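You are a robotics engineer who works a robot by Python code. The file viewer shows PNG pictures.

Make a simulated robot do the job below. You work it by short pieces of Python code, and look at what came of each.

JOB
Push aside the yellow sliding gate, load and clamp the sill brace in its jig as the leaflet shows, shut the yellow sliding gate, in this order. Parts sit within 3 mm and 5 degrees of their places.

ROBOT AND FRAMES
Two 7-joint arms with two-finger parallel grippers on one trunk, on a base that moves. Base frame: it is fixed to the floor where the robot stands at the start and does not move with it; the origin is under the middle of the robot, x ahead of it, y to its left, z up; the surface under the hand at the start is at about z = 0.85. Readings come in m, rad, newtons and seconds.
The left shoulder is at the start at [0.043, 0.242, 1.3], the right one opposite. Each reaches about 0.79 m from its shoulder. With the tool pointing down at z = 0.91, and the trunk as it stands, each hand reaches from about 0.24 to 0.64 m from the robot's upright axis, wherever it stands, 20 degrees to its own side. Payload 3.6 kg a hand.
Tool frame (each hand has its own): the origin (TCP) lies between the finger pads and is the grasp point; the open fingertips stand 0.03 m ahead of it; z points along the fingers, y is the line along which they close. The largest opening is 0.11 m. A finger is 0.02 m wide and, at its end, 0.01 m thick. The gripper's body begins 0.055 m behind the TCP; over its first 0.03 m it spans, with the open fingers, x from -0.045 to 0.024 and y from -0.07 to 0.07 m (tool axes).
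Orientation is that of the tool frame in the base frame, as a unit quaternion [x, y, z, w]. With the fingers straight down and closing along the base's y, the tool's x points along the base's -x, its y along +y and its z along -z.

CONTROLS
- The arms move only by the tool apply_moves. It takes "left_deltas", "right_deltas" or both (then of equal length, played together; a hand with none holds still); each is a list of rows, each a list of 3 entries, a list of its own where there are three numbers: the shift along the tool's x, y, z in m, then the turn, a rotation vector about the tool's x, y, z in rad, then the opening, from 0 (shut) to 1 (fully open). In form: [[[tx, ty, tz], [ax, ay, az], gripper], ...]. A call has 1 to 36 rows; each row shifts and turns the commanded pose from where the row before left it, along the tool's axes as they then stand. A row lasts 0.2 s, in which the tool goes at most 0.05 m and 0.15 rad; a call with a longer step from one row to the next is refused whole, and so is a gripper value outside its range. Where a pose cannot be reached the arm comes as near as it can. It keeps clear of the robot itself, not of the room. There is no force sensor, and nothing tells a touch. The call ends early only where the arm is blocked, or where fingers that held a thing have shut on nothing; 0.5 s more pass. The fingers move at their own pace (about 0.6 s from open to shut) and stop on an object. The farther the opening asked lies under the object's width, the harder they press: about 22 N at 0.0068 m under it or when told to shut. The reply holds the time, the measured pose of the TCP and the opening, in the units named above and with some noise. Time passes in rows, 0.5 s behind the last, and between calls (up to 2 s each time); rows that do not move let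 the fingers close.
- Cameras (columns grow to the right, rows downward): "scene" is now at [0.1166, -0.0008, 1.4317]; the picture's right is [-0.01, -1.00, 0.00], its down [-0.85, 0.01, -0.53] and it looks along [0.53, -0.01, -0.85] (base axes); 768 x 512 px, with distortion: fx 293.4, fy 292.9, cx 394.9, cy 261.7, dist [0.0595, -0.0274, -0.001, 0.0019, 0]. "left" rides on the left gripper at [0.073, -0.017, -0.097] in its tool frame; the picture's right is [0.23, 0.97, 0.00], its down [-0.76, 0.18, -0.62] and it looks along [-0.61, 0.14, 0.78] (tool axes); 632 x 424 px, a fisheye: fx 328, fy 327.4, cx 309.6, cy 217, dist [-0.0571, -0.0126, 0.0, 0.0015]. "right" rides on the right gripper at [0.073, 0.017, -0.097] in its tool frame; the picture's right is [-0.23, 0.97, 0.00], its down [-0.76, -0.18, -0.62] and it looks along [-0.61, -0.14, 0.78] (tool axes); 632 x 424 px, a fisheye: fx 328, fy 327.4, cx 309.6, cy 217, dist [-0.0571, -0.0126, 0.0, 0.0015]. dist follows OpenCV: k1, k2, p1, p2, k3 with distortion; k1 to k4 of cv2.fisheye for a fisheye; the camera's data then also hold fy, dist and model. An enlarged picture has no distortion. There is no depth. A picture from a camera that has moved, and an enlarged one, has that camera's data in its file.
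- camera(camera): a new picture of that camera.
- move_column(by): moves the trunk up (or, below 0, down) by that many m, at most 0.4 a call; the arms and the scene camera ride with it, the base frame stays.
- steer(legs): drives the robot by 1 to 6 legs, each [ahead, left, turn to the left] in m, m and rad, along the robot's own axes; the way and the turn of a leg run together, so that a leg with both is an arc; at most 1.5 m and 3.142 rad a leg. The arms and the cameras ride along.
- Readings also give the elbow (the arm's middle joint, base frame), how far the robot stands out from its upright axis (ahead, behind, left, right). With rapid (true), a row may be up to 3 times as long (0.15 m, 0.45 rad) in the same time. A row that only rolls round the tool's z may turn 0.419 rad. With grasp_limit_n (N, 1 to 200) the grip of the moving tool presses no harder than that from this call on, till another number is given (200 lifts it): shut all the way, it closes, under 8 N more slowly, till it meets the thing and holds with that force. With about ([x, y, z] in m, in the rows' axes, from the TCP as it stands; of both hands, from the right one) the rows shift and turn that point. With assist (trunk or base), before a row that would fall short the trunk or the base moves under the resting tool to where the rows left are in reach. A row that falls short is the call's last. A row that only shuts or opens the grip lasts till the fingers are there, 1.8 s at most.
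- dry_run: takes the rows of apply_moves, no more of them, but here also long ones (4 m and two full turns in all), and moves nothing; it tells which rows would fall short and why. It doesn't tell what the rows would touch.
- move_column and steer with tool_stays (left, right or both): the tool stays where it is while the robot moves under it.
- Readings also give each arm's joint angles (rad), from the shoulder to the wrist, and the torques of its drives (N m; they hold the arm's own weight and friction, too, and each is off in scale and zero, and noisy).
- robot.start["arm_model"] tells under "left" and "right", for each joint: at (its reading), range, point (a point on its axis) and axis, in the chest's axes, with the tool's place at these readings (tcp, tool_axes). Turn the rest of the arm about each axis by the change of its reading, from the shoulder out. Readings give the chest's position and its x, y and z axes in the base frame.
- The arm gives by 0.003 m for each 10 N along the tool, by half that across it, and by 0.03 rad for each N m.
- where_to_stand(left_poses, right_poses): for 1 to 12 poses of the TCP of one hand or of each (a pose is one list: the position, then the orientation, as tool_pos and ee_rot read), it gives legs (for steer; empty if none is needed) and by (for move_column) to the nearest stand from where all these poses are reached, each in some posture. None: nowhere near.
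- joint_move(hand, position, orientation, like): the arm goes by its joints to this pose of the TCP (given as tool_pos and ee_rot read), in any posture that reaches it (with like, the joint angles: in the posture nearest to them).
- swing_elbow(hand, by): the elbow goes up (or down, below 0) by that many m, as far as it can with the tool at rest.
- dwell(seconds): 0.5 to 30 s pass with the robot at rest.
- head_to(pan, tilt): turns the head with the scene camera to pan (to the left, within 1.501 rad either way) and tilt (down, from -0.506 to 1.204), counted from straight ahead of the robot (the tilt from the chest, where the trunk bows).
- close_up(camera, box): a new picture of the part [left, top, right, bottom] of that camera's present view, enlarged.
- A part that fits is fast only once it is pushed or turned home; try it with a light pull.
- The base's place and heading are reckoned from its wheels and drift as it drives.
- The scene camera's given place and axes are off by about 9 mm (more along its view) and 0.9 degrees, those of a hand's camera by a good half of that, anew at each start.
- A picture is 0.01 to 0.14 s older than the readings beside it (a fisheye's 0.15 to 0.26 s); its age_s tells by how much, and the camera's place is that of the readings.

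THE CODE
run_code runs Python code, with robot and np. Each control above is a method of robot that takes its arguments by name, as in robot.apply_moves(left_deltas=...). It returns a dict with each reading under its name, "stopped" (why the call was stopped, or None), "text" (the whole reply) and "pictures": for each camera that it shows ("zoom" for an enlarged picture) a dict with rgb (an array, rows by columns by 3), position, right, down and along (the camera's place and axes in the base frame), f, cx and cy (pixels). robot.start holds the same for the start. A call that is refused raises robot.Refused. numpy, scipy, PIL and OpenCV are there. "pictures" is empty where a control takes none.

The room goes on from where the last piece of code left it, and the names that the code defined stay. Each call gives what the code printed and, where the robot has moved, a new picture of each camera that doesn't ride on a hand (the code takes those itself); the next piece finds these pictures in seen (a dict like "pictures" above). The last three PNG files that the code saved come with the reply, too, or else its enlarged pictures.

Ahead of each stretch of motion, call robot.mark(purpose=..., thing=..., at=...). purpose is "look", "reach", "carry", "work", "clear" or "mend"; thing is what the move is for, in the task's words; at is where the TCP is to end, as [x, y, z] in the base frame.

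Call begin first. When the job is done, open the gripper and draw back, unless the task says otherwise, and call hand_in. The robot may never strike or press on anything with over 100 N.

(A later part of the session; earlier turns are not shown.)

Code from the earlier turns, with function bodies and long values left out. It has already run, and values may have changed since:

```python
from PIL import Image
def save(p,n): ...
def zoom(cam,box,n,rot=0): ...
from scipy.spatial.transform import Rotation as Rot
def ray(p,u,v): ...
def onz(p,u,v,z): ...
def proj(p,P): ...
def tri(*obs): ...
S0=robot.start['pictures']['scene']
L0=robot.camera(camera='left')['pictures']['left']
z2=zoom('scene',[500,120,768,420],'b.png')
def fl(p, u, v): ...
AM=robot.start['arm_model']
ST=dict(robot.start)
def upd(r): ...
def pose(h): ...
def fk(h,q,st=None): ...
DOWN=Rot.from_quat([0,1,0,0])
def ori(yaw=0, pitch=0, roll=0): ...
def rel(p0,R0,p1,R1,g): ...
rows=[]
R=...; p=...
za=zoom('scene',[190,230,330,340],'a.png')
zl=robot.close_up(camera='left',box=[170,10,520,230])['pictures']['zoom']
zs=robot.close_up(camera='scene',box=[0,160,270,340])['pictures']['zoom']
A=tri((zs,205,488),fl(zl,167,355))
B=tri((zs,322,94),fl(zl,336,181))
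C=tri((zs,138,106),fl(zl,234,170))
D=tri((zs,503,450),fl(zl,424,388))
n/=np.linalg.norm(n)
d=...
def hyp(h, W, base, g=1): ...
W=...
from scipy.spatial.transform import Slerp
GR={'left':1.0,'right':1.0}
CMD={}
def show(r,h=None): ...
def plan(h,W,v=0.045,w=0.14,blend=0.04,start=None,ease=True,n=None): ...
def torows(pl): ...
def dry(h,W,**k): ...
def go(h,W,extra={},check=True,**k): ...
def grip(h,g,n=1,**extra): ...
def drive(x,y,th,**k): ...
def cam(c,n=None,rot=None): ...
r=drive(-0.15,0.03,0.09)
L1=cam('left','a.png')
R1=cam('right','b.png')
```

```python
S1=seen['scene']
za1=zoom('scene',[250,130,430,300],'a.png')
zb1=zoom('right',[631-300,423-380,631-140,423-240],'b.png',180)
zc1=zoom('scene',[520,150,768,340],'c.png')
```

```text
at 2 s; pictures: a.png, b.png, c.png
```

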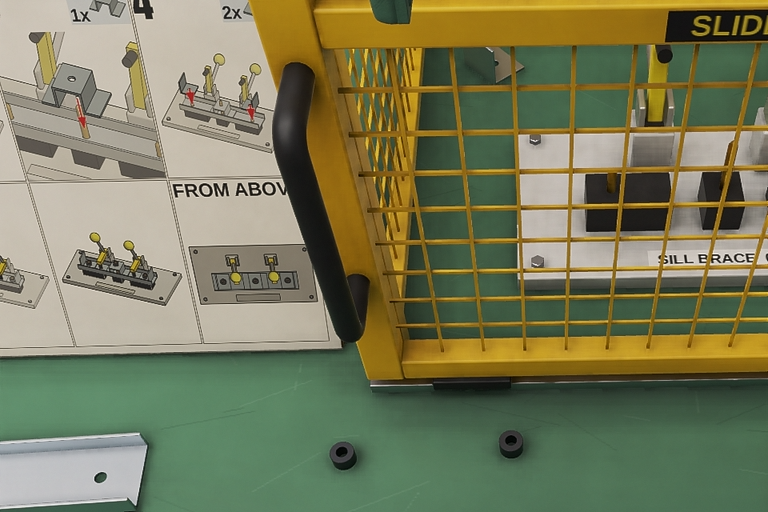

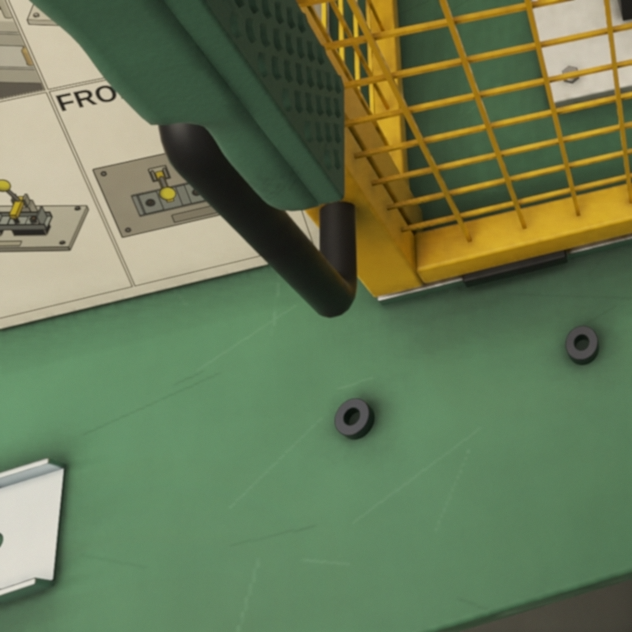

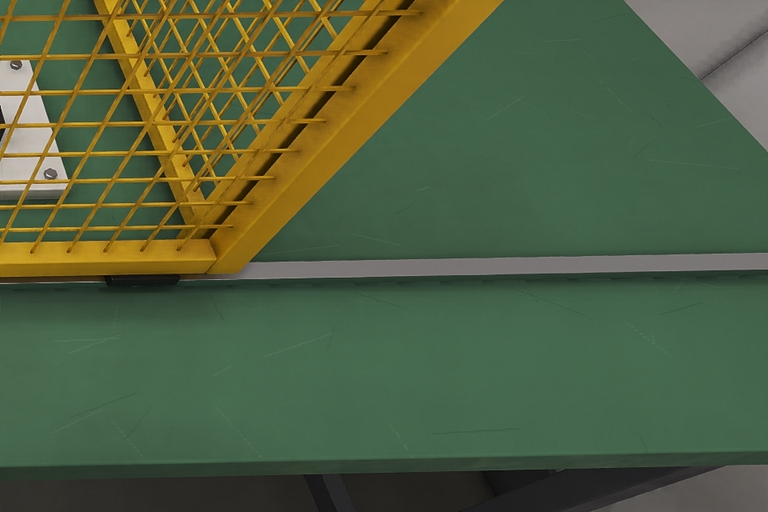

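```python
print(tri((za1,349,328),fl(zb1,333,297)), tri((za1,349,328),fl(zb1,333,297),fl(L1,504,342)))
print(tri((za1,292,135),fl(L1,562,299)), tri((za1,292,135),(za,230,215)),tri((za1,349,328),(za,445,438)))
print(tri((za1,343,452),fl(zb1,352,416),fl(L1,451,367)))
a=onz(za1,372,385,0.86);b=onz(zc1,760,270,0.86);print(a,b,np.arctan2(b[0]-a[0],a[1]-b[1]))
a=onz(*fl(zb1,380,299),0.86);b=onz(*fl(R1,600,205),0.86);print(a,b,np.arctan2(b[0]-a[0],a[1]-b[1]))
print(onz(zc1,238,273,0.87), onz(z2,705,270,0.86))
print(onz(*fl(L1,244,345),0.853),onz(*fl(L1,297,356),0.853),onz(*fl(L1,353,364),0.853))
print(onz(*fl(L1,184,366),0.85),onz(*fl(L1,480,421),0.85))
```

```text
(array([0.2602, 0.1733, 1.0203]), [0.0018, 0.0018]) (array([0.2727, 0.1795, 1.0023]), [0.0016, 0.006, 0.0051])
(array([0.2791, 0.1812, 1.1465]), [0.0009, 0.0009]) (array([0.2817, 0.1833, 1.1435]), [0.0006, 0.0006]) (array([0.2828, 0.1853, 0.9897]), [0.0001, 0.0001])
(array([0.2603, 0.2084, 0.8654]), [0.0019, 0.0078, 0.006])
[0.3243 0.1999 0.86  ] [ 0.4135 -0.8299  0.86  ] 0.08638194816314934
[0.3131 0.1967 0.86  ] [ 0.4232 -0.8901  0.86  ] 0.10102552878382319
[ 0.3733 -0.371   0.87  ] [ 0.4227 -0.899   0.86  ]
[0.2101 0.5652 0.853 ] [0.2241 0.472  0.853 ] [0.2386 0.378  0.853 ]
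[0.1249 0.6537 0.85  ] [0.1712 0.1187 0.85  ]
at 2 s; pictures: none, as the robot has not moved
```

```python
TH=0.089
Rg=ori(TH,0.7);H0=np.array([0.277,0.181,1.11])
robot.mark(purpose='reach',thing='yellow sliding gate',at=list(H0))
go('right',[(H0-0.08*Rg.apply([0,0,1]),Rg,0.55)])
R2=cam('right','a.png')
```

```text
t 4.3 stopped None base [-0.154, 0.0324, 0.082] chest [-0.1303, 0.0342, 1.3017]
  right [0.2256, 0.1769, 1.171] yaw,pitch,roll [ 0.0886  0.701  -0.0025] gap 0.0609 elbow [0.1726, -0.0913, 1.4327] 
    q [2.122, -0.209, -1.857, 1.805, -2.337, 1.66, -1.583] tq [12.02, 7.73, 7.37, -5.22, -0.77, 0.04, 0.11]
  err [-0.0001  0.0005 -0.0002] [-0.0024 -0.0012 -0.0004]
at 4 s; pictures: scene, a.png
```

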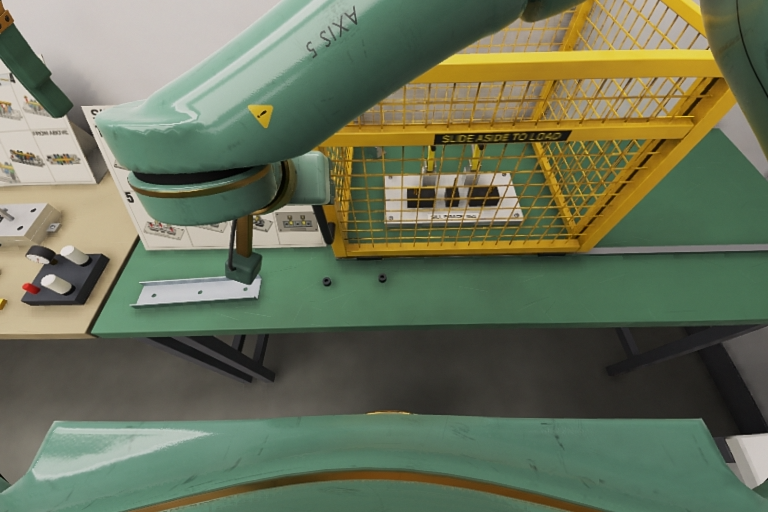

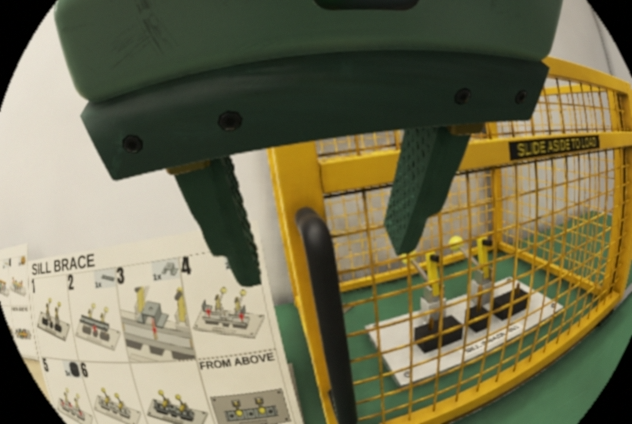

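```python
X,e=tri(fl(R2,316,232),(za1,292,135),fl(L1,562,299));print(X,e)
o,d=ray(*fl(R2,316,232));print(o+d*(0.279-o[0])/d[0])
o,d=ray(*fl(R2,341,380));print(o+d*(0.279-o[0])/d[0])
U=np.array([np.sin(TH),-np.cos(TH),0])
if abs(X[1]-0.181)<0.005:
    H0[1]=X[1]
    dry('right',[(H0,Rg,None),(H0+0.52*U,Rg,None)],blend=0)
    go('right',[(H0,Rg,0.4)],v=0.035)
    grip('right',0,grasp_limit_n=15)
    R3=cam('right','a.png')
```

```text
[0.2789 0.1795 1.1471] [0.0029, 0.0021, 0.0016]
[0.279  0.1767 1.148 ]
[0.279  0.1761 1.0359]
15 rows: every row is in reach
t 5.6 stopped None base [-0.154, 0.0324, 0.082] chest [-0.1304, 0.0343, 1.3018]
  right [0.276, 0.179, 1.11] yaw,pitch,roll [0.0887 0.6987 0.0039] gap 0.0441 elbow [0.1881, -0.093, 1.383] 
    q [1.957, -0.213, -1.983, 1.663, -2.438, 1.541, -1.585] tq [12.81, 5.88, 6.77, -4.38, -0.89, -0.08, 0.18]
  err [-0.001  -0.0005  0.    ] [ 0.0038  0.0016 -0.0003]
t 6.7 stopped None base [-0.154, 0.0324, 0.082] chest [-0.1304, 0.0346, 1.3018]
  right [0.2757, 0.1791, 1.1115] yaw,pitch,roll [0.088  0.6968 0.0021] gap 0.0161 elbow [0.1888, -0.0902, 1.3841] 
    q [1.957, -0.215, -1.983, 1.66, -2.436, 1.539, -1.588] tq [12.69, 6.14, 6.35, -4.97, -0.42, 0.66, 0.16]
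at 7 s; pictures: scene, a.png
```

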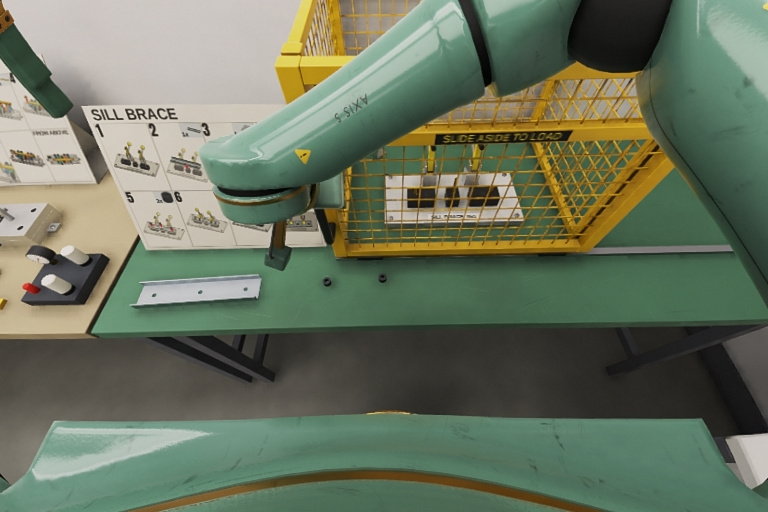

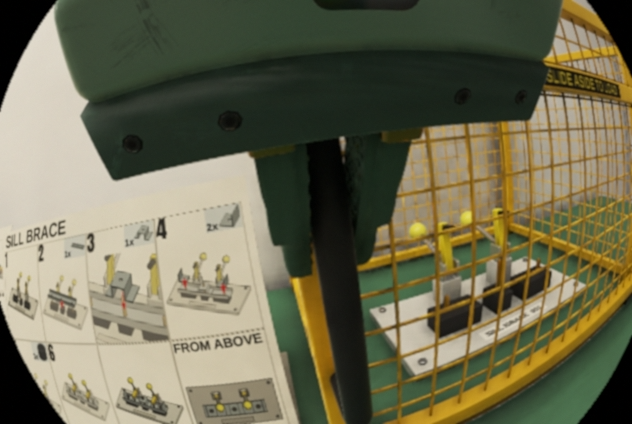

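```python
robot.mark(purpose='work',thing='yellow sliding gate',at=list(H0+0.51*U))
go('right',[(H0+0.48*U,Rg,None)],v=0.03)
z=zoom('scene',[640,150,768,300],'a.png')
zj=zoom('scene',[330,110,600,290],'b.png')
R4=cam('right','c.png')
```

```text
t 10.6 stopped None base [-0.154, 0.0323, 0.082] chest [-0.1295, 0.0341, 1.3021]
  right [0.3214, -0.2986, 1.1119] yaw,pitch,roll [0.0918 0.6967 0.0007] gap 0.0162 elbow [-0.0072, -0.507, 1.308] 
    q [2.023, 1.464, -2.143, 2.253, -2.543, 1.108, -2.433] tq [6.06, -2.17, 7.28, -3.75, -0.63, 0.15, 0.16]
  err [0.0017 0.     0.0019] [0.0004 0.0033 0.0028]
at 11 s; pictures: scene, a.png, b.png, c.png
```

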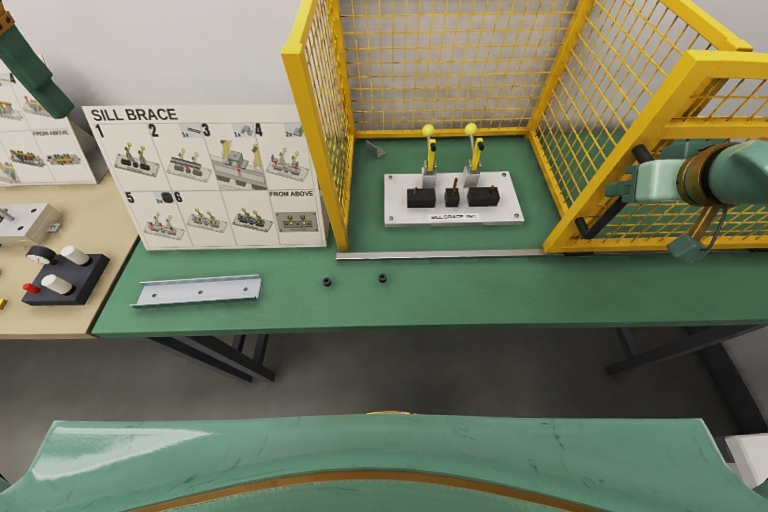

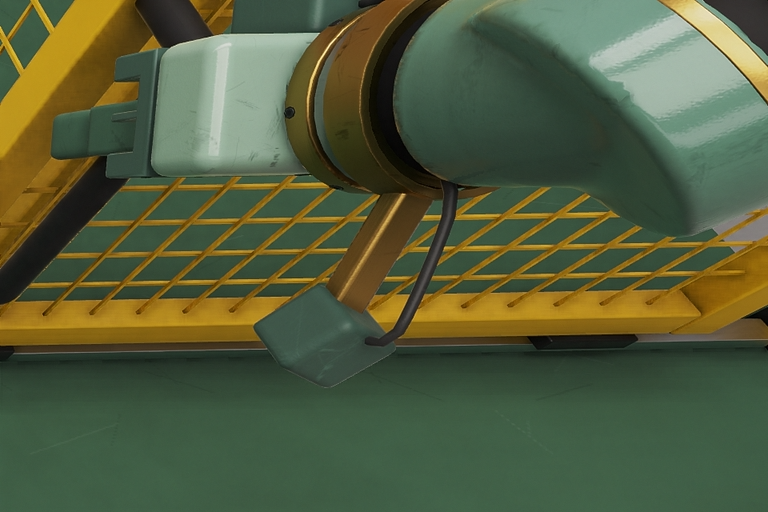

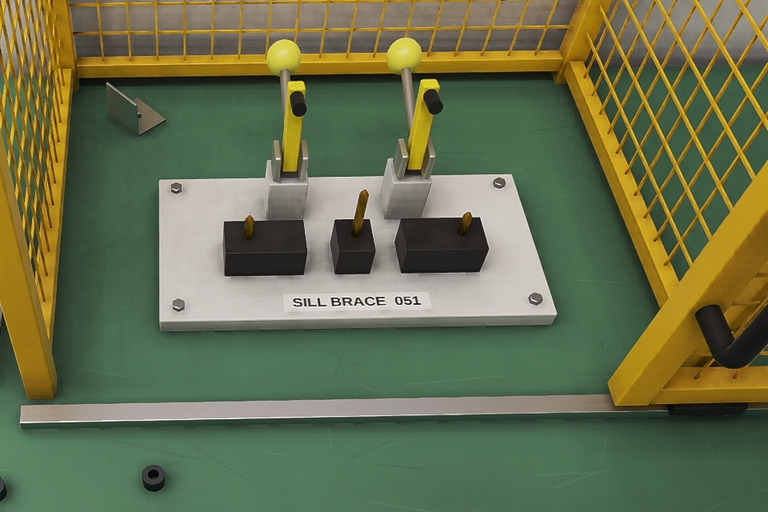

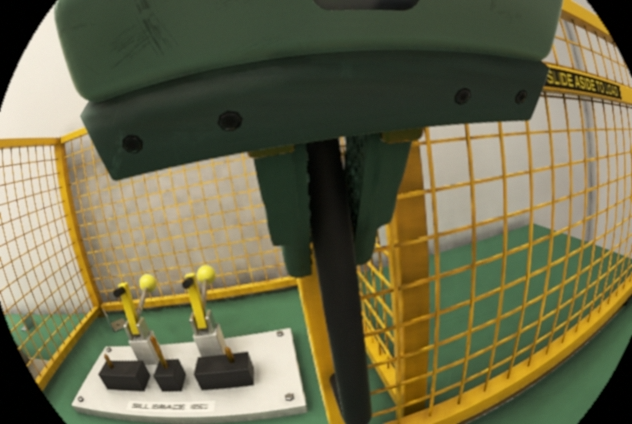

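```python
print(onz(z,711,333,0.868),onz(z,764,318,0.861),onz(z,764,347,0.85))
zq=zoom('right',[631-70,423-370,631-0,423-290],'a.png',180)
zr=zoom('right',[0,423-340,70,423-230],'b.png',180)
zjr=zoom('right',[631-310,0,631-70,423-250],'c.png',180)
```

```text
[ 0.417  -0.8527  0.868 ] [ 0.4381 -0.9081  0.861 ] [ 0.4217 -0.9099  0.85  ]
at 11 s; pictures: a.png, b.png, c.png
```

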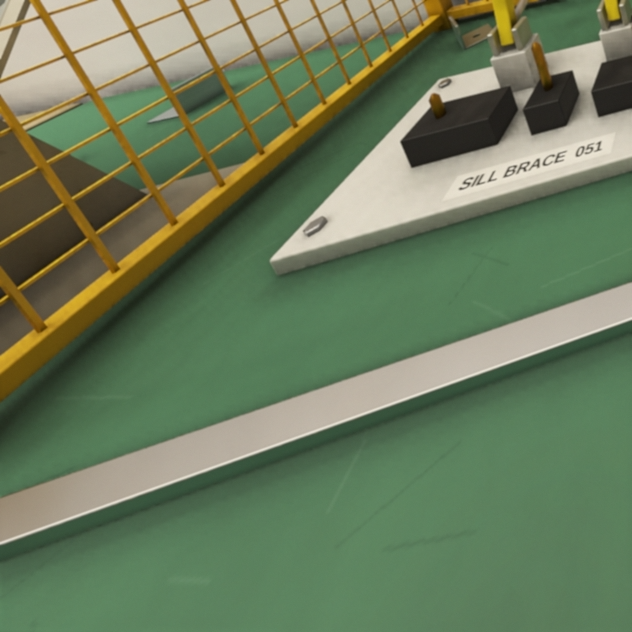

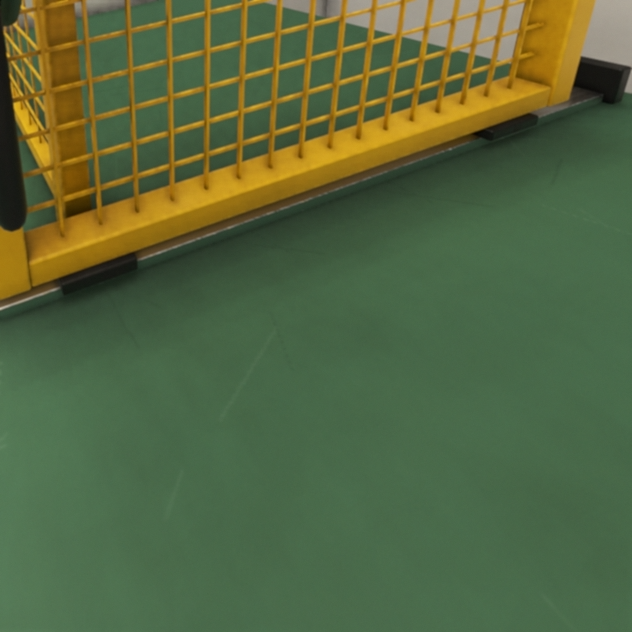

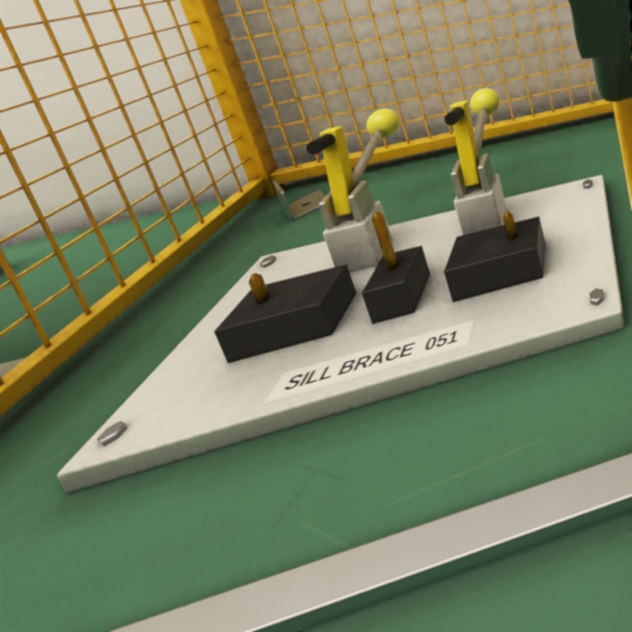

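```python
H1=H0+0.522*U+[0.001,0,0]
go('right',[(H1,Rg,None)],v=0.012)
zr=zoom('right',[0,423-380,260,423-220],'b.png',180)
zq=zoom('right',[631-35,423-360,631-0,423-315],'a.png',180)
robot.mark(purpose='clear',thing='yellow sliding gate',at=list(H1-0.08*Rg.apply([0,0,1])))
grip('right',0.45)
go('right',[(H1-0.08*Rg.apply([0,0,1]),Rg,0.5)])
R5=cam('right','c.png')
```

```text
t 11.9 stopped None base [-0.154, 0.0324, 0.082] chest [-0.1295, 0.0338, 1.3021]
  right [0.3253, -0.3412, 1.1102] yaw,pitch,roll [ 0.0911  0.6966 -0.0012] gap 0.0162 elbow [-0.0323, -0.5105, 1.298] 
    q [2.021, 1.56, -2.117, 2.175, -2.426, 1.047, -2.613] tq [5.22, -2.41, 7.31, -2.77, -0.75, 0.34, 0.23]
  err [ 0.0009 -0.0008  0.0002] [-0.0015  0.0032  0.0021]
t 13.5 stopped None base [-0.154, 0.0324, 0.082] chest [-0.129, 0.035, 1.3009]
  right [0.325, -0.341, 1.1099] yaw,pitch,roll [0.0899 0.6967 0.0014] gap 0.0501 elbow [-0.0318, -0.5132, 1.2998] 
    q [2.018, 1.557, -2.119, 2.175, -2.433, 1.042, -2.604] tq [6.88, -4.1, 8.18, -1.98, -0.55, -0.59, 0.14]
t 14.6 stopped None base [-0.154, 0.0324, 0.082] chest [-0.1288, 0.0349, 1.3009]
  right [0.2734, -0.3434, 1.1724] yaw,pitch,roll [0.0918 0.6967 0.0007] gap 0.0541 elbow [-0.0844, -0.5157, 1.2845] 
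    q [2.094, 1.742, -1.918, 2.354, -2.347, 1.339, -2.838] tq [4.14, -5.88, 7.84, -2.62, -0.53, -0.7, 0.19]
  err [0.0003 0.0016 0.0012] [0.0004 0.0033 0.0028]
at 15 s; pictures: scene, b.png, a.png, c.png
```

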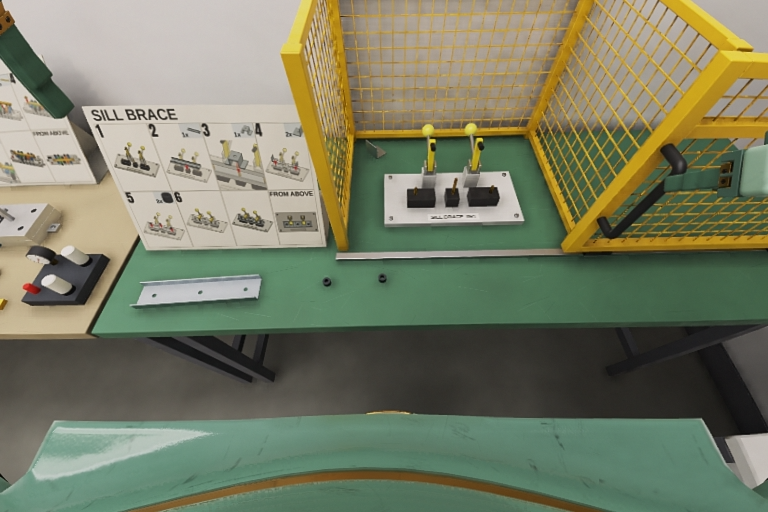

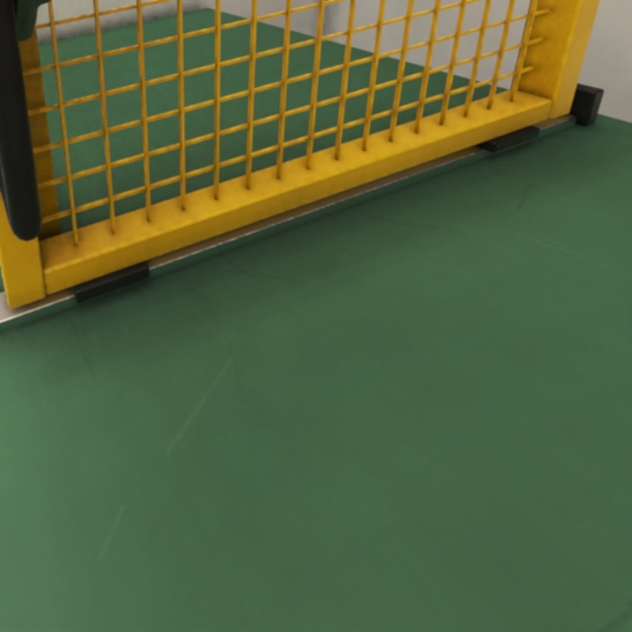

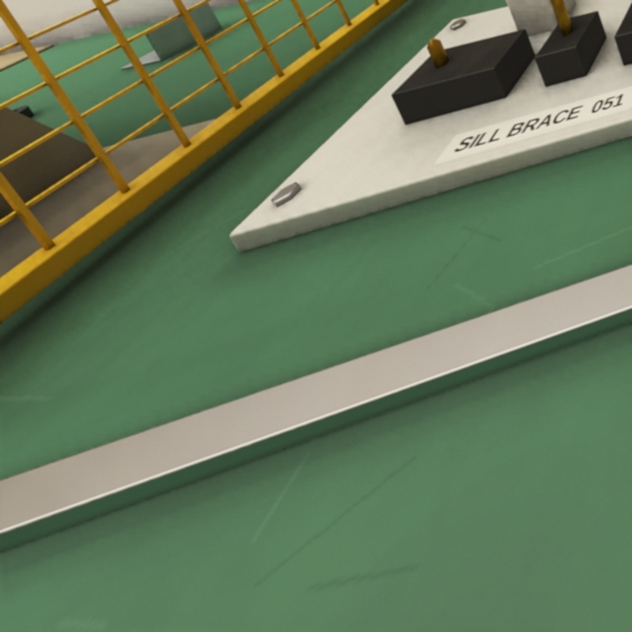

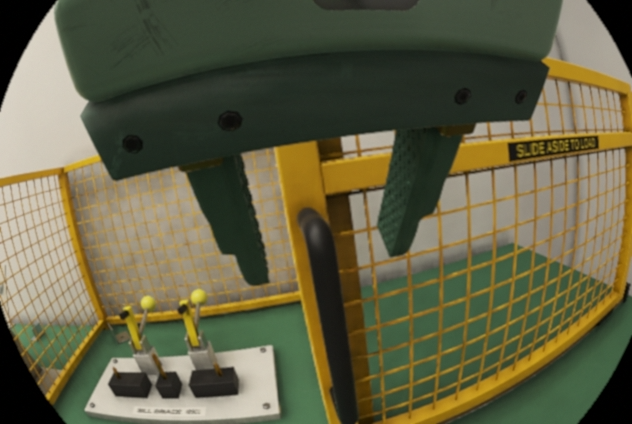

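```python
print(onz(*fl(zq,25,110),0.856))
zq2=zoom('right',[631-50,423-358,631-12,423-318],'a.png',180)
zj1=zoom('scene',[380,115,530,232],'b.png')
zjr2=zoom('right',[631-260,423-410,631-90,423-280],'c.png',180)
```

```text
[0.5939 0.5102 0.856 ]
at 15 s; pictures: a.png, b.png, c.png
```

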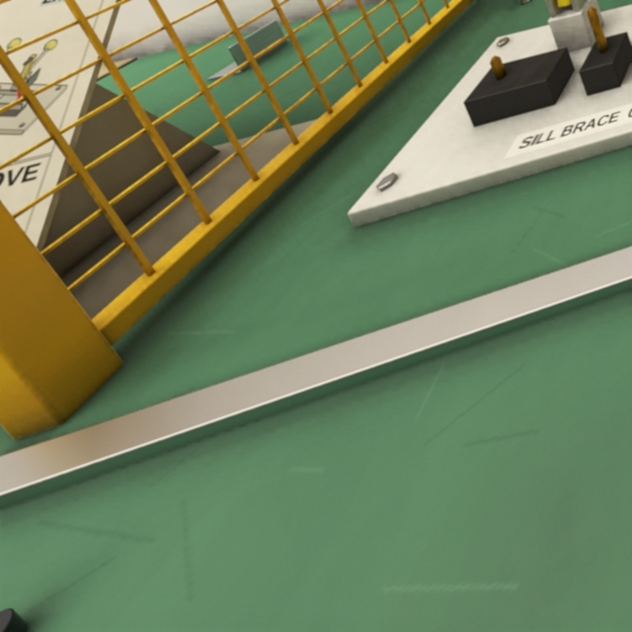

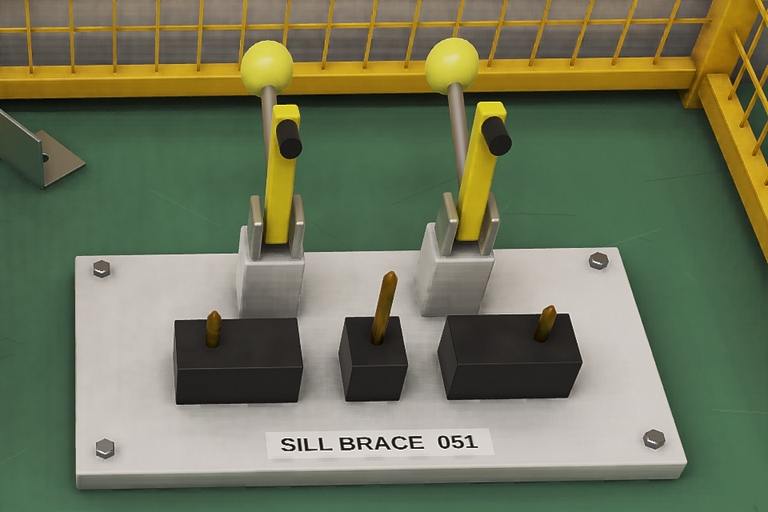

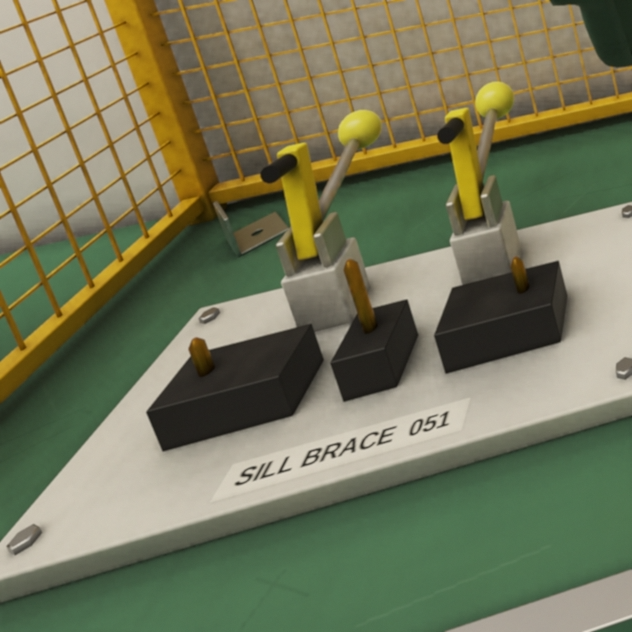

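```python
J=dict(pLt=((214,312),(195,339),(256,274)),pLb=((213,344),(205,371),(262,299)),pMt=((391,272),(350,261),(377,213)),pMb=((377,341),(367,328),(391,264)),
pRt=((552,306),(516,258),(508,212)),pRb=((540,338),(521,289),(511,236)),kL=((267,68),(360,130),(383,123)),kR=((452,66),(494,100),(485,101)),
bBL=((102,266),(209,313),(268,260)),bBR=((599,258),(629,210),(588,183)),bFL=((105,446),(23,536),(112,431)),bFR=((654,437),(626,366),(597,295)),
sL=((290,147),(270,174),(314,148)),sR=((499,143),(446,134),(451,118)),armtopL=((286,107),(291,147),(331,129)),armbotL=((277,243),(308,258),(342,215)),
postFL=((242,317),(297,325),(333,267)),blkFL=((174,369),(148,411),(216,328)),blkBR=((297,318),(311,325),(347,265)))
JP={}
for k,(a,b,c) in J.items():
    JP[k],e=tri((zj1,*a),fl(zjr2,*b),fl(zjr,*c))
Rs_=Rot.from_euler('z',TH)
for k in JP: print(k,JP[k],Rs_.inv().apply(JP[k]-JP['pMb']))
zc2=zoom('left',[631-385,423-395,631-215,423-315],'a.png',180)
zc3=zoom('scene',[125,255,275,325],'b.png')
```

```text
pLt [0.5112 0.0247 0.9116] [0.0021 0.0955 0.0206]
pLb [0.508  0.0238 0.8906] [-0.0012  0.0948 -0.0003]
pMt [ 0.5217 -0.0703  0.9376] [ 0.0041 -0.0001  0.0467]
pMb [ 0.5176 -0.0705  0.8909] [0. 0. 0.]
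pRt [ 0.5319 -0.1666  0.9096] [ 0.0057 -0.0969  0.0187]
pRb [ 0.529  -0.1655  0.8879] [ 0.0029 -0.0956 -0.003 ]
kL [0.6778 0.0003 0.9515] [0.1658 0.0564 0.0605]
kR [ 0.6894 -0.1119  0.9516] [ 0.1674 -0.0565  0.0606]
bBL [0.5967 0.0951 0.8631] [ 0.0935  0.158  -0.0279]
bBR [ 0.6332 -0.2215  0.8577] [ 0.1017 -0.1606 -0.0333]
bFL [0.4489 0.082  0.8636] [-0.0549  0.158  -0.0273]
bFR [ 0.4855 -0.2353  0.8559] [-0.0466 -0.1613 -0.035 ]
sL [ 0.5605 -0.0099  0.9857] [0.0481 0.0566 0.0947]
sR [ 0.5734 -0.1221  0.9853] [ 0.051  -0.0563  0.0943]
armtopL [ 0.589  -0.0073  0.9891] [0.0768 0.0566 0.0981]
armbotL [ 0.5668 -0.0101  0.9144] [0.0544 0.0559 0.0234]
postFL [0.5574 0.0059 0.8685] [ 0.0464  0.0726 -0.0225]
blkFL [0.4909 0.0453 0.8866] [-0.0163  0.1177 -0.0044]
blkBR [ 0.5344 -0.0246  0.8872] [ 0.0208  0.0442 -0.0037]
at 15 s; pictures: a.png, b.png
```

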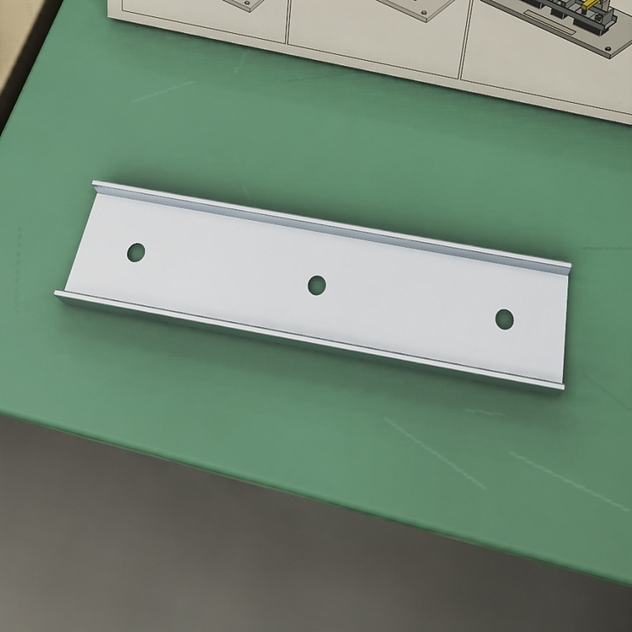

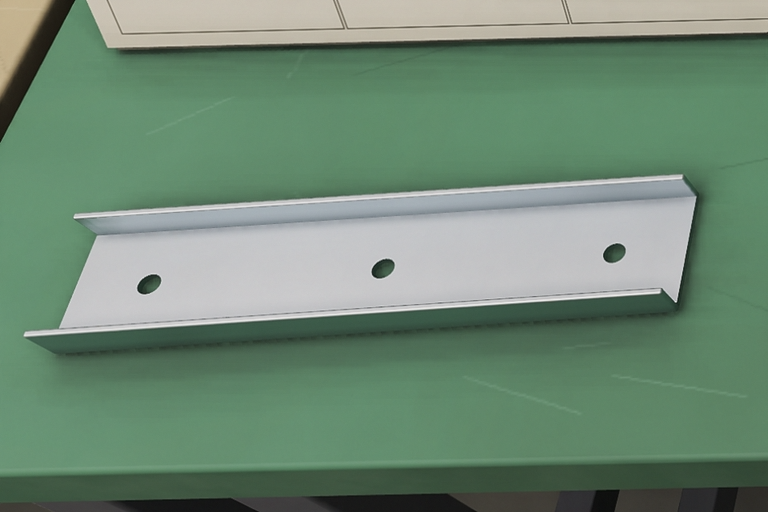

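```python
C=dict(hL=((136,252),(149,284)),hM=((317,285),(383,268)),hR=((504,319),(614,253)),tBL=((93,181),(74,214)),tBR=((571,262),(684,175)),tFL=((55,294),(25,336)),tFR=((565,388),(661,292)),bFL=((66,306),(59,353)),bBRin=((567,276),(695,198)))
CP={}
for k,(a,b) in C.items():
    CP[k],e=tri(fl(zc2,*a),(zc3,*b));print(k,CP[k],e)
print(np.linalg.norm(CP['tBL']-CP['tFL']),np.linalg.norm(CP['tBR']-CP['tFR']),np.linalg.norm(CP['tBL']-CP['tBR']))
print('leaflet top L',tri((S1,83,106),fl(zl,118,128),fl(L1,229,122)),'BR',tri((za1,341,347),fl(zl,518,408)))
for P in([0.52,-0.07,0.92],[0.70,0.14,0.885],[0.68,0.49,0.885],[0.59,0.51,0.885],[1.0,0.3,0.885]):
    print(P,robot.where_to_stand(left_poses=[P+list(ori(0.09).as_quat())])['text'])
ps=[cam('left') for i in range(5)]
print(np.array([np.r_[p['position'],p['along'],p['right']] for p in ps]))
print(robot.camera(camera='left')['text'])
for yaw in(0.15+np.pi/2,0.15-np.pi/2):
    dry('left',[([0.222,0.47,1.0],ori(yaw),0.8),([0.222,0.47,0.885],None,None)])
```

```text
hL [0.2097 0.5636 0.8594] [0.0025, 0.0025]
hM [0.2227 0.4711 0.8606] [0.0027, 0.0027]
hR [0.2358 0.3796 0.8607] [0.0029, 0.0029]
tBL [0.2313 0.5952 0.875 ] [0.0023, 0.0023]
tBR [0.267  0.3551 0.8739] [0.0032, 0.0032]
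tFL [0.1789 0.5877 0.8733] [0.0023, 0.0023]
tFR [0.2137 0.347  0.8748] [0.0032, 0.0032]
bFL [0.1777 0.5848 0.8589] [0.0018, 0.0018]
bBRin [0.2637 0.3546 0.8605] [0.0032, 0.0032]
0.05296165004292081 0.053876346180016146 0.2427524196429978
leaflet top L (array([0.4691, 0.6588, 1.1092]), [0.0023, 0.0022, 0.0022]) BR (array([0.3616, 0.2283, 0.8591]), [0.0036, 0.0036])
[0.52, -0.07, 0.92] legs: [[0.225, -0.225, 0.0]]
by: 0.0
[0.7, 0.14, 0.885] legs: [[0.225, -0.075, 0.0], [0.0, 0.0, -0.524]]
by: -0.1
[0.68, 0.49, 0.885] legs: [[0.225, 0.15, 0.0], [0.0, 0.0, -0.524]]
by: -0.1
[0.59, 0.51, 0.885] legs: [[0.225, 0.075, 0.0], [0.0, 0.0, -0.262]]
by: -0.1
[1.0, 0.3, 0.885] legs: None
by: None
[[ 0.1268  0.3965  1.4047  0.5941  0.1882 -0.782  -0.3036  0.9528 -0.0014]
 [ 0.1268  0.3965  1.4047  0.5941  0.1882 -0.782  -0.3036  0.9528 -0.0014]
 [ 0.1268  0.3965  1.4047  0.5941  0.1882 -0.782  -0.3036  0.9528 -0.0014]
 [ 0.1268  0.3965  1.4047  0.5941  0.1882 -0.782  -0.3036  0.9528 -0.0014]
 [ 0.1268  0.3965  1.4047  0.5941  0.1882 -0.782  -0.3036  0.9528 -0.0014]]
taken
16 rows: every row is in reach
15 rows: every row is in reach
at 15 s; pictures: scene
```

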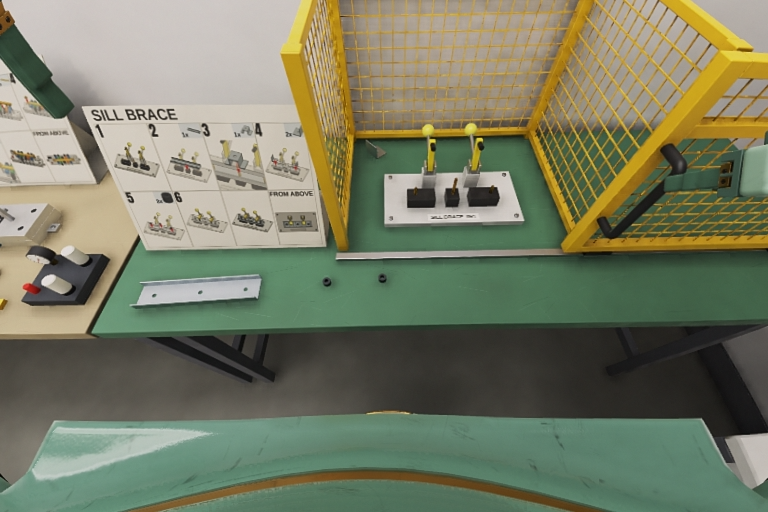

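```python
RNG=np.array(AM['left']['range'])
def rodm(a,t):
    K=np.array([[0,-a[2],a[1]],[a[2],0,-a[0]],[-a[1],a[0],0]]);return np.eye(3)+np.sin(t)*K+(1-np.cos(t))*K@K
AMn={h:{k:np.array(v,float) for k,v in AM[h].items()} for h in AM}
def fk(h,q,st=None):
    st=st or ST
    m=AMn[h];R=np.eye(3);t=np.zeros(3);pts=np.zeros((7,3));axs=np.zeros((7,3))
    for i in range(7):
        p=R@m['point'][i]+t; a=R@m['axis'][i];a/=np.sqrt(a@a)
        pts[i]=p;axs[i]=a;Ri=rodm(a,q[i]-m['at'][i]);R=Ri@R; t=Ri@(t-p)+p
    tcp=R@m['tcp']+t; Rt=R@m['tool_axes'].T
    C=np.array(st['chest axes']).T;c=np.array(st['chest position'])
    return pts@C.T+c, C@tcp+c, C@Rt, axs@C.T
def ik(h,q,p,R,st=None,it=30,kn=0.0,qr=None):
    q=np.array(q,float);Rm=R.as_matrix()
    for i in range(it):
        P,t,Rt,A=fk(h,q,st)
        e=np.r_[p-t,Rot.from_matrix(Rm@Rt.T).as_rotvec()*0.3]
        if np.linalg.norm(e)<1e-4 and i>0: break
        Jm=np.vstack([np.cross(A,t-P).T,0.3*A.T]);fr=np.ones(7,bool)
        for _ in range(3):
            Jf=Jm*fr;Jp=Jf.T@np.linalg.inv(Jf@Jf.T+1e-4*np.eye(6));dq=Jp@e
            if kn and i==0: dq+=(np.eye(7)-Jp@Jf)@(kn*(qr-q)*fr)
            bad=((q+dq<RNG[:,0])|(q+dq>RNG[:,1]))&fr&((q<=RNG[:,0]+1e-3)|(q>=RNG[:,1]-1e-3))
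            if not bad.any(): break
            fr&=~bad
        dq*=min(1,0.4/(np.abs(dq).max()+1e-12));q=np.clip(q+dq,RNG[:,0],RNG[:,1])
    return q,np.linalg.norm(e)
def follow(h,q,W,st=None,**k):
    _,t,Rt,_=fk(h,q,st);out=[]
    for p,R,g in plan(h,W,start=(t,Rot.from_matrix(Rt)))[1]:
        q,e=ik(h,q,p,R,st,**k);out.append((q,e))
    return out
print(follow('right',[2.211,0.309,-1.566,1.78,-1.655,1.997,-2.311],[([0.2256,0.1769,1.171],Rg,1)])[-1],'\n real [2.122, -0.209, -1.857, 1.805, -2.337, 1.66, -1.583]')
print(follow('right',[1.957,-0.215,-1.983,1.66,-2.436,1.539,-1.588],[([0.3214,-0.2986,1.1119],Rg,1)])[-1],'\n real [2.023, 1.464, -2.143, 2.253, -2.543, 1.108, -2.433]')
print(follow('right',[2.018,1.557,-2.119,2.175,-2.433,1.042,-2.604],[([0.2734,-0.3434,1.1724],Rg,1)])[-1],'\n real [2.094, 1.742, -1.918, 2.354, -2.347, 1.339, -2.838]')
for yaw in(0.15+np.pi/2,0.15-np.pi/2):
    o=follow('left',ST['left_joint angles'],[([0.222,0.47,1.0],ori(yaw),0.8),([0.222,0.47,0.885],None,None)])
    print(o[-1],fk('left',o[-1][0])[0][3])
```

```text
(array([ 2.1129, -0.21  , -1.8521,  1.8012, -2.3465,  1.6682, -1.5877]), np.float64(2.9119580380913977e-06)) 
 real [2.122, -0.209, -1.857, 1.805, -2.337, 1.66, -1.583]
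(array([ 2.4126,  1.4096, -2.5656,  2.2539, -2.527 ,  1.0419, -2.3472]), np.float64(8.18267244585362e-05)) 
 real [2.023, 1.464, -2.143, 2.253, -2.543, 1.108, -2.433]
(array([ 2.1408,  1.7442, -1.9564,  2.3541, -2.3535,  1.3513, -2.8416]), np.float64(2.210148904168464e-06)) 
 real [2.094, 1.742, -1.918, 2.354, -2.347, 1.339, -2.838]
(array([ 1.6029,  1.0367, -2.3058,  1.6066,  1.7645, -0.9446,  2.4909]), np.float64(4.864657458412567e-06)) [0.0275 0.5478 1.2748]
(array([ 1.338 ,  1.1129, -1.9192,  1.6066,  1.6959, -1.1328, -0.6171]), np.float64(3.679670292766896e-06)) [0.0026 0.5561 1.243 ]
at 15 s; pictures: none, as the robot has not moved
```

```python
zw=zoom('scene',[640,280,768,512],'a.png')
Image.fromarray(R1['rgb']).rotate(180).crop((400,250,632,424)).resize((928,696),Image.BICUBIC).save('b.png')
zw2=zoom('left',[0,0,632,100],'c.png',180)
```

```text
at 15 s; pictures: a.png, b.png, c.png
```

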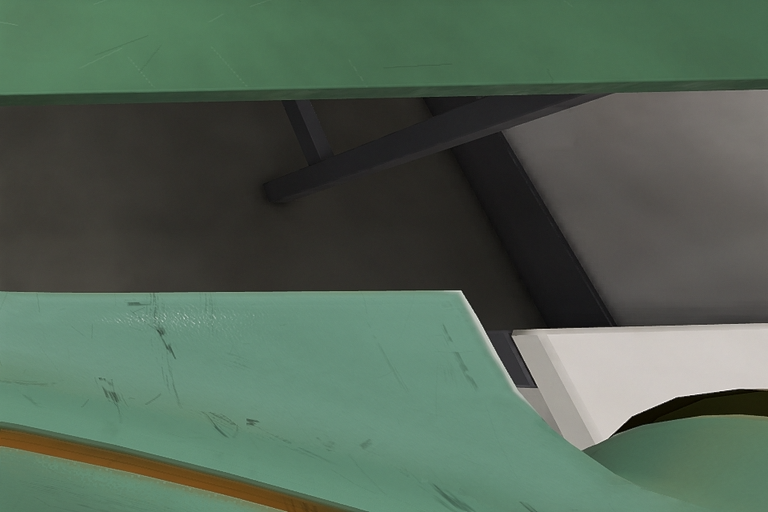

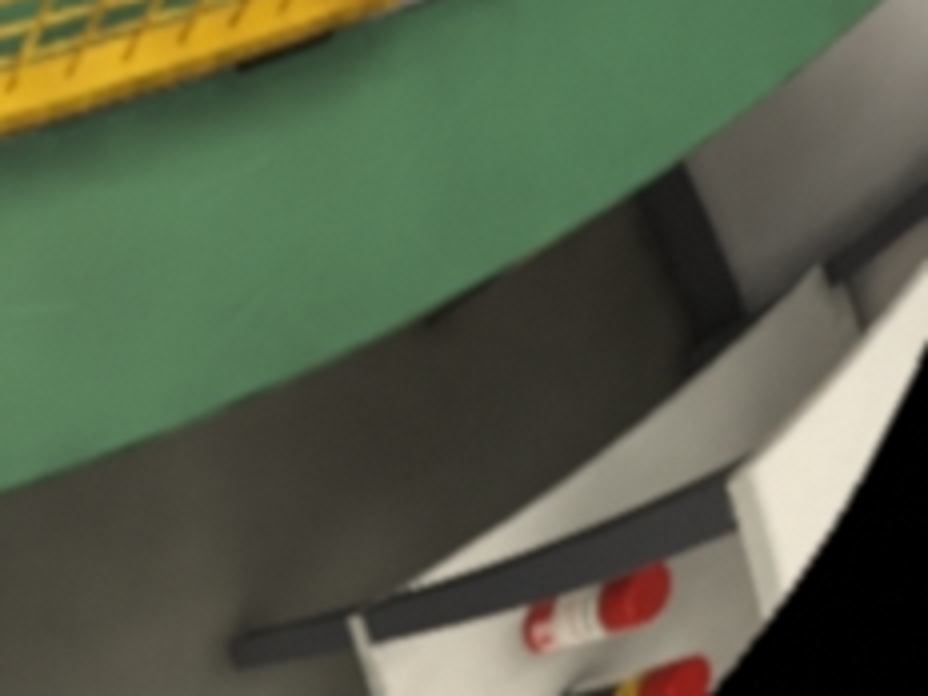

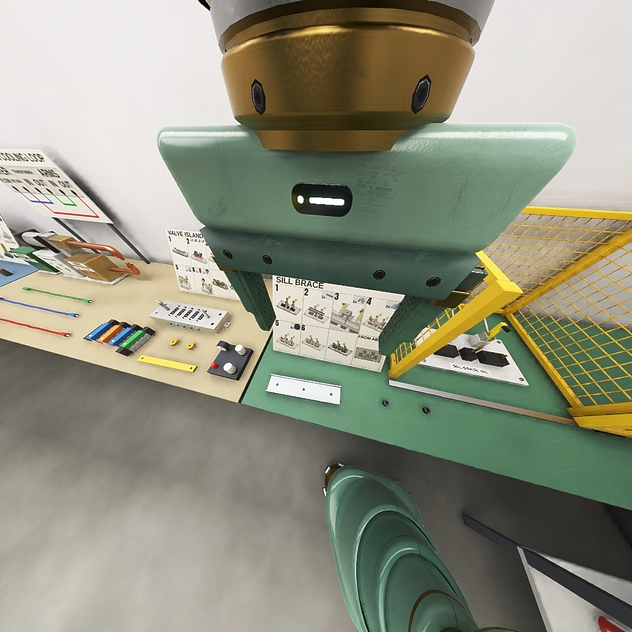

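```python
print(tri((zw,513,331),fl(R1,582,371)),onz(*fl(R1,459,414),0),'leg',onz(zw,268,190,0),onz(S1,273,378,0),onz(S1,250,379,0))
robot.mark(purpose='look',thing='sill brace parts',at=list(pose('right')[0]))
r=upd(robot.head_to(pan=-1.4,tilt=0.75))
S2=r['pictures']['scene']
```

```text
(array([ 0.0193, -0.4883,  0.8736]), [0.0028, 0.0028]) [-0.0131 -0.5432  0.    ] leg [ 0.3437 -0.9107  0.    ] [0.2024 0.6143 0.    ] [0.1925 0.7166 0.    ]
Traceback (most recent call last):
  File "code24", line 4, in <module>
    S2=r['pictures']['scene']
       ~~~~~~~~~~~~~^^^^^^^^^
KeyError: 'scene'
at 17 s; pictures: scene
```

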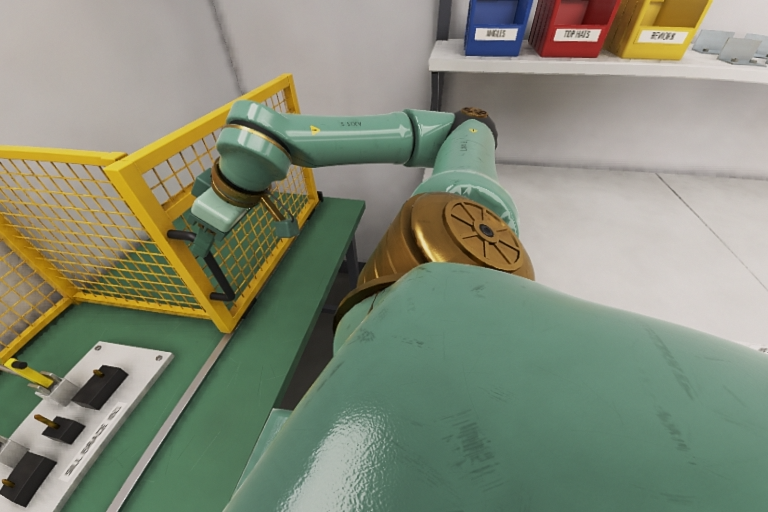

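```python
S2=seen['scene']
z=zoom('scene',[440,0,768,110],'a.png')
z=zoom('scene',[620,150,768,400],'b.png')
```

```text
at 17 s; pictures: a.png, b.png
```

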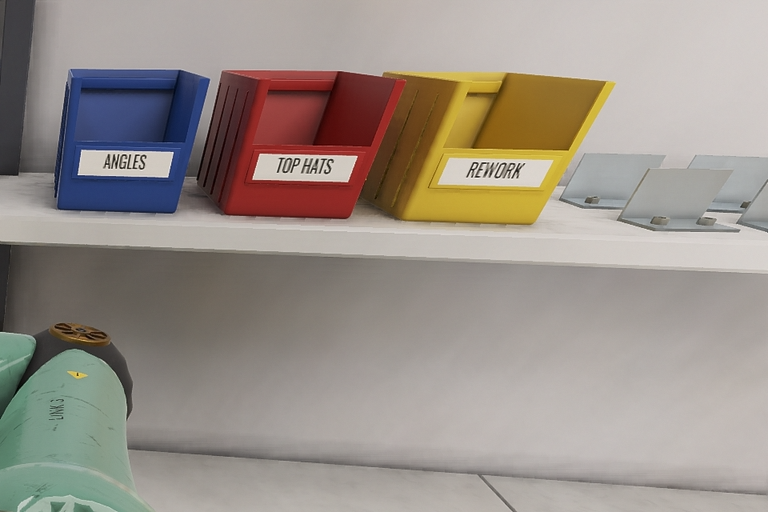

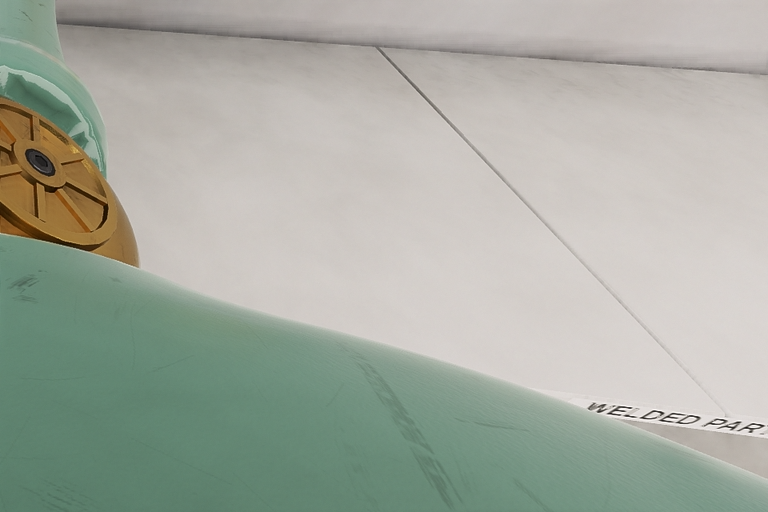

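```python
Rst=Rot.from_euler('z',TH)
toS=lambda p:Rst.inv().apply(p)
toB=lambda p:Rst.apply(p)
print('side table back',toS(onz(S2,560,167,0.87)),'shelf ray',[toS(onz(S2,430,62,z)) for z in(1.35,1.3,1.27)])
def go2(WL,WR,extra={},**k):
    n=max(len(plan('left',WL,**k)[1]),len(plan('right',WR,**k)[1]))
    a=plan('left',WL,n=n,**k);b=plan('right',WR,n=n,**k)
    kw=dict(left_deltas=torows(a),right_deltas=torows(b))
    t=robot.dry_run(**kw)['text']
    if t!='every row is in reach': raise RuntimeError(t)
    r=show(robot.apply_moves(**kw,**extra))
    for h,pl in(('left',a),('right',b)):
        GR[h]=pl[1][-1][2]
        if r['stopped']: CMD.pop(h,None)
        else: CMD[h]=pl[1][-1][:2]
    return r
_zoom=zoom
def zoom(c,box,n=None,rot=None):
    # box in displayed (upright) coordinates
    if c!='scene': box=[632-box[2],424-box[3],632-box[0],424-box[1]]
    z=robot.close_up(camera=c,box=[float(b) for b in box])['pictures']['zoom']
    z['cam']=c;z['st']={k:ST[k] for k in ST if k not in('pictures','arm_model','text')}
    if n:
        im=Image.fromarray(z['rgb']);(im if c=='scene' else im.rotate(180)).save(n)
    return z
zc2['cam']='left';zc2['st']=dict(ST)
robot.mark(purpose='reach',thing='sill brace channel',at=[0.224,0.472,0.887])
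upd(robot.head_to(pan=0.65,tilt=0.85))
YC=0.148-np.pi/2
go2([([0.224,0.472,1.03],ori(YC),0.75)],[([0.2,-0.37,1.13],ori(TH,0.3),0.5)])
L2=cam('left','a.png')
```

```text
side table back [-0.597  -1.3651  0.87  ] shelf ray [array([-0.0533, -0.673 ,  1.35  ]), array([-0.0338, -0.9743,  1.3   ]), array([-0.0221, -1.1551,  1.27  ])]
t 22.3 stopped None base [-0.154, 0.0324, 0.082] chest [-0.1293, 0.0346, 1.3012]
  left [0.2215, 0.4727, 1.0296] yaw,pitch,roll [-1.4251 -0.0043 -0.0011] gap 0.082 elbow [-0.0403, 0.5769, 1.2939] 
    q [1.623, 1.288, -1.812, 1.843, 1.967, -1.587, -0.471] tq [12.05, 0.36, 6.35, -0.24, -0.09, -0.12, 0.11]
  right [0.2009, -0.3703, 1.1297] yaw,pitch,roll [0.0891 0.3033 0.0005] gap 0.0541 elbow [-0.1072, -0.5194, 1.333] 
    q [1.218, 1.82, -1.173, 2.335, -2.084, 1.464, -3.009] tq [3.92, 6.99, 7.64, -2.8, -0.37, -0.27, 0.11]
at 22 s; pictures: scene, a.png
```

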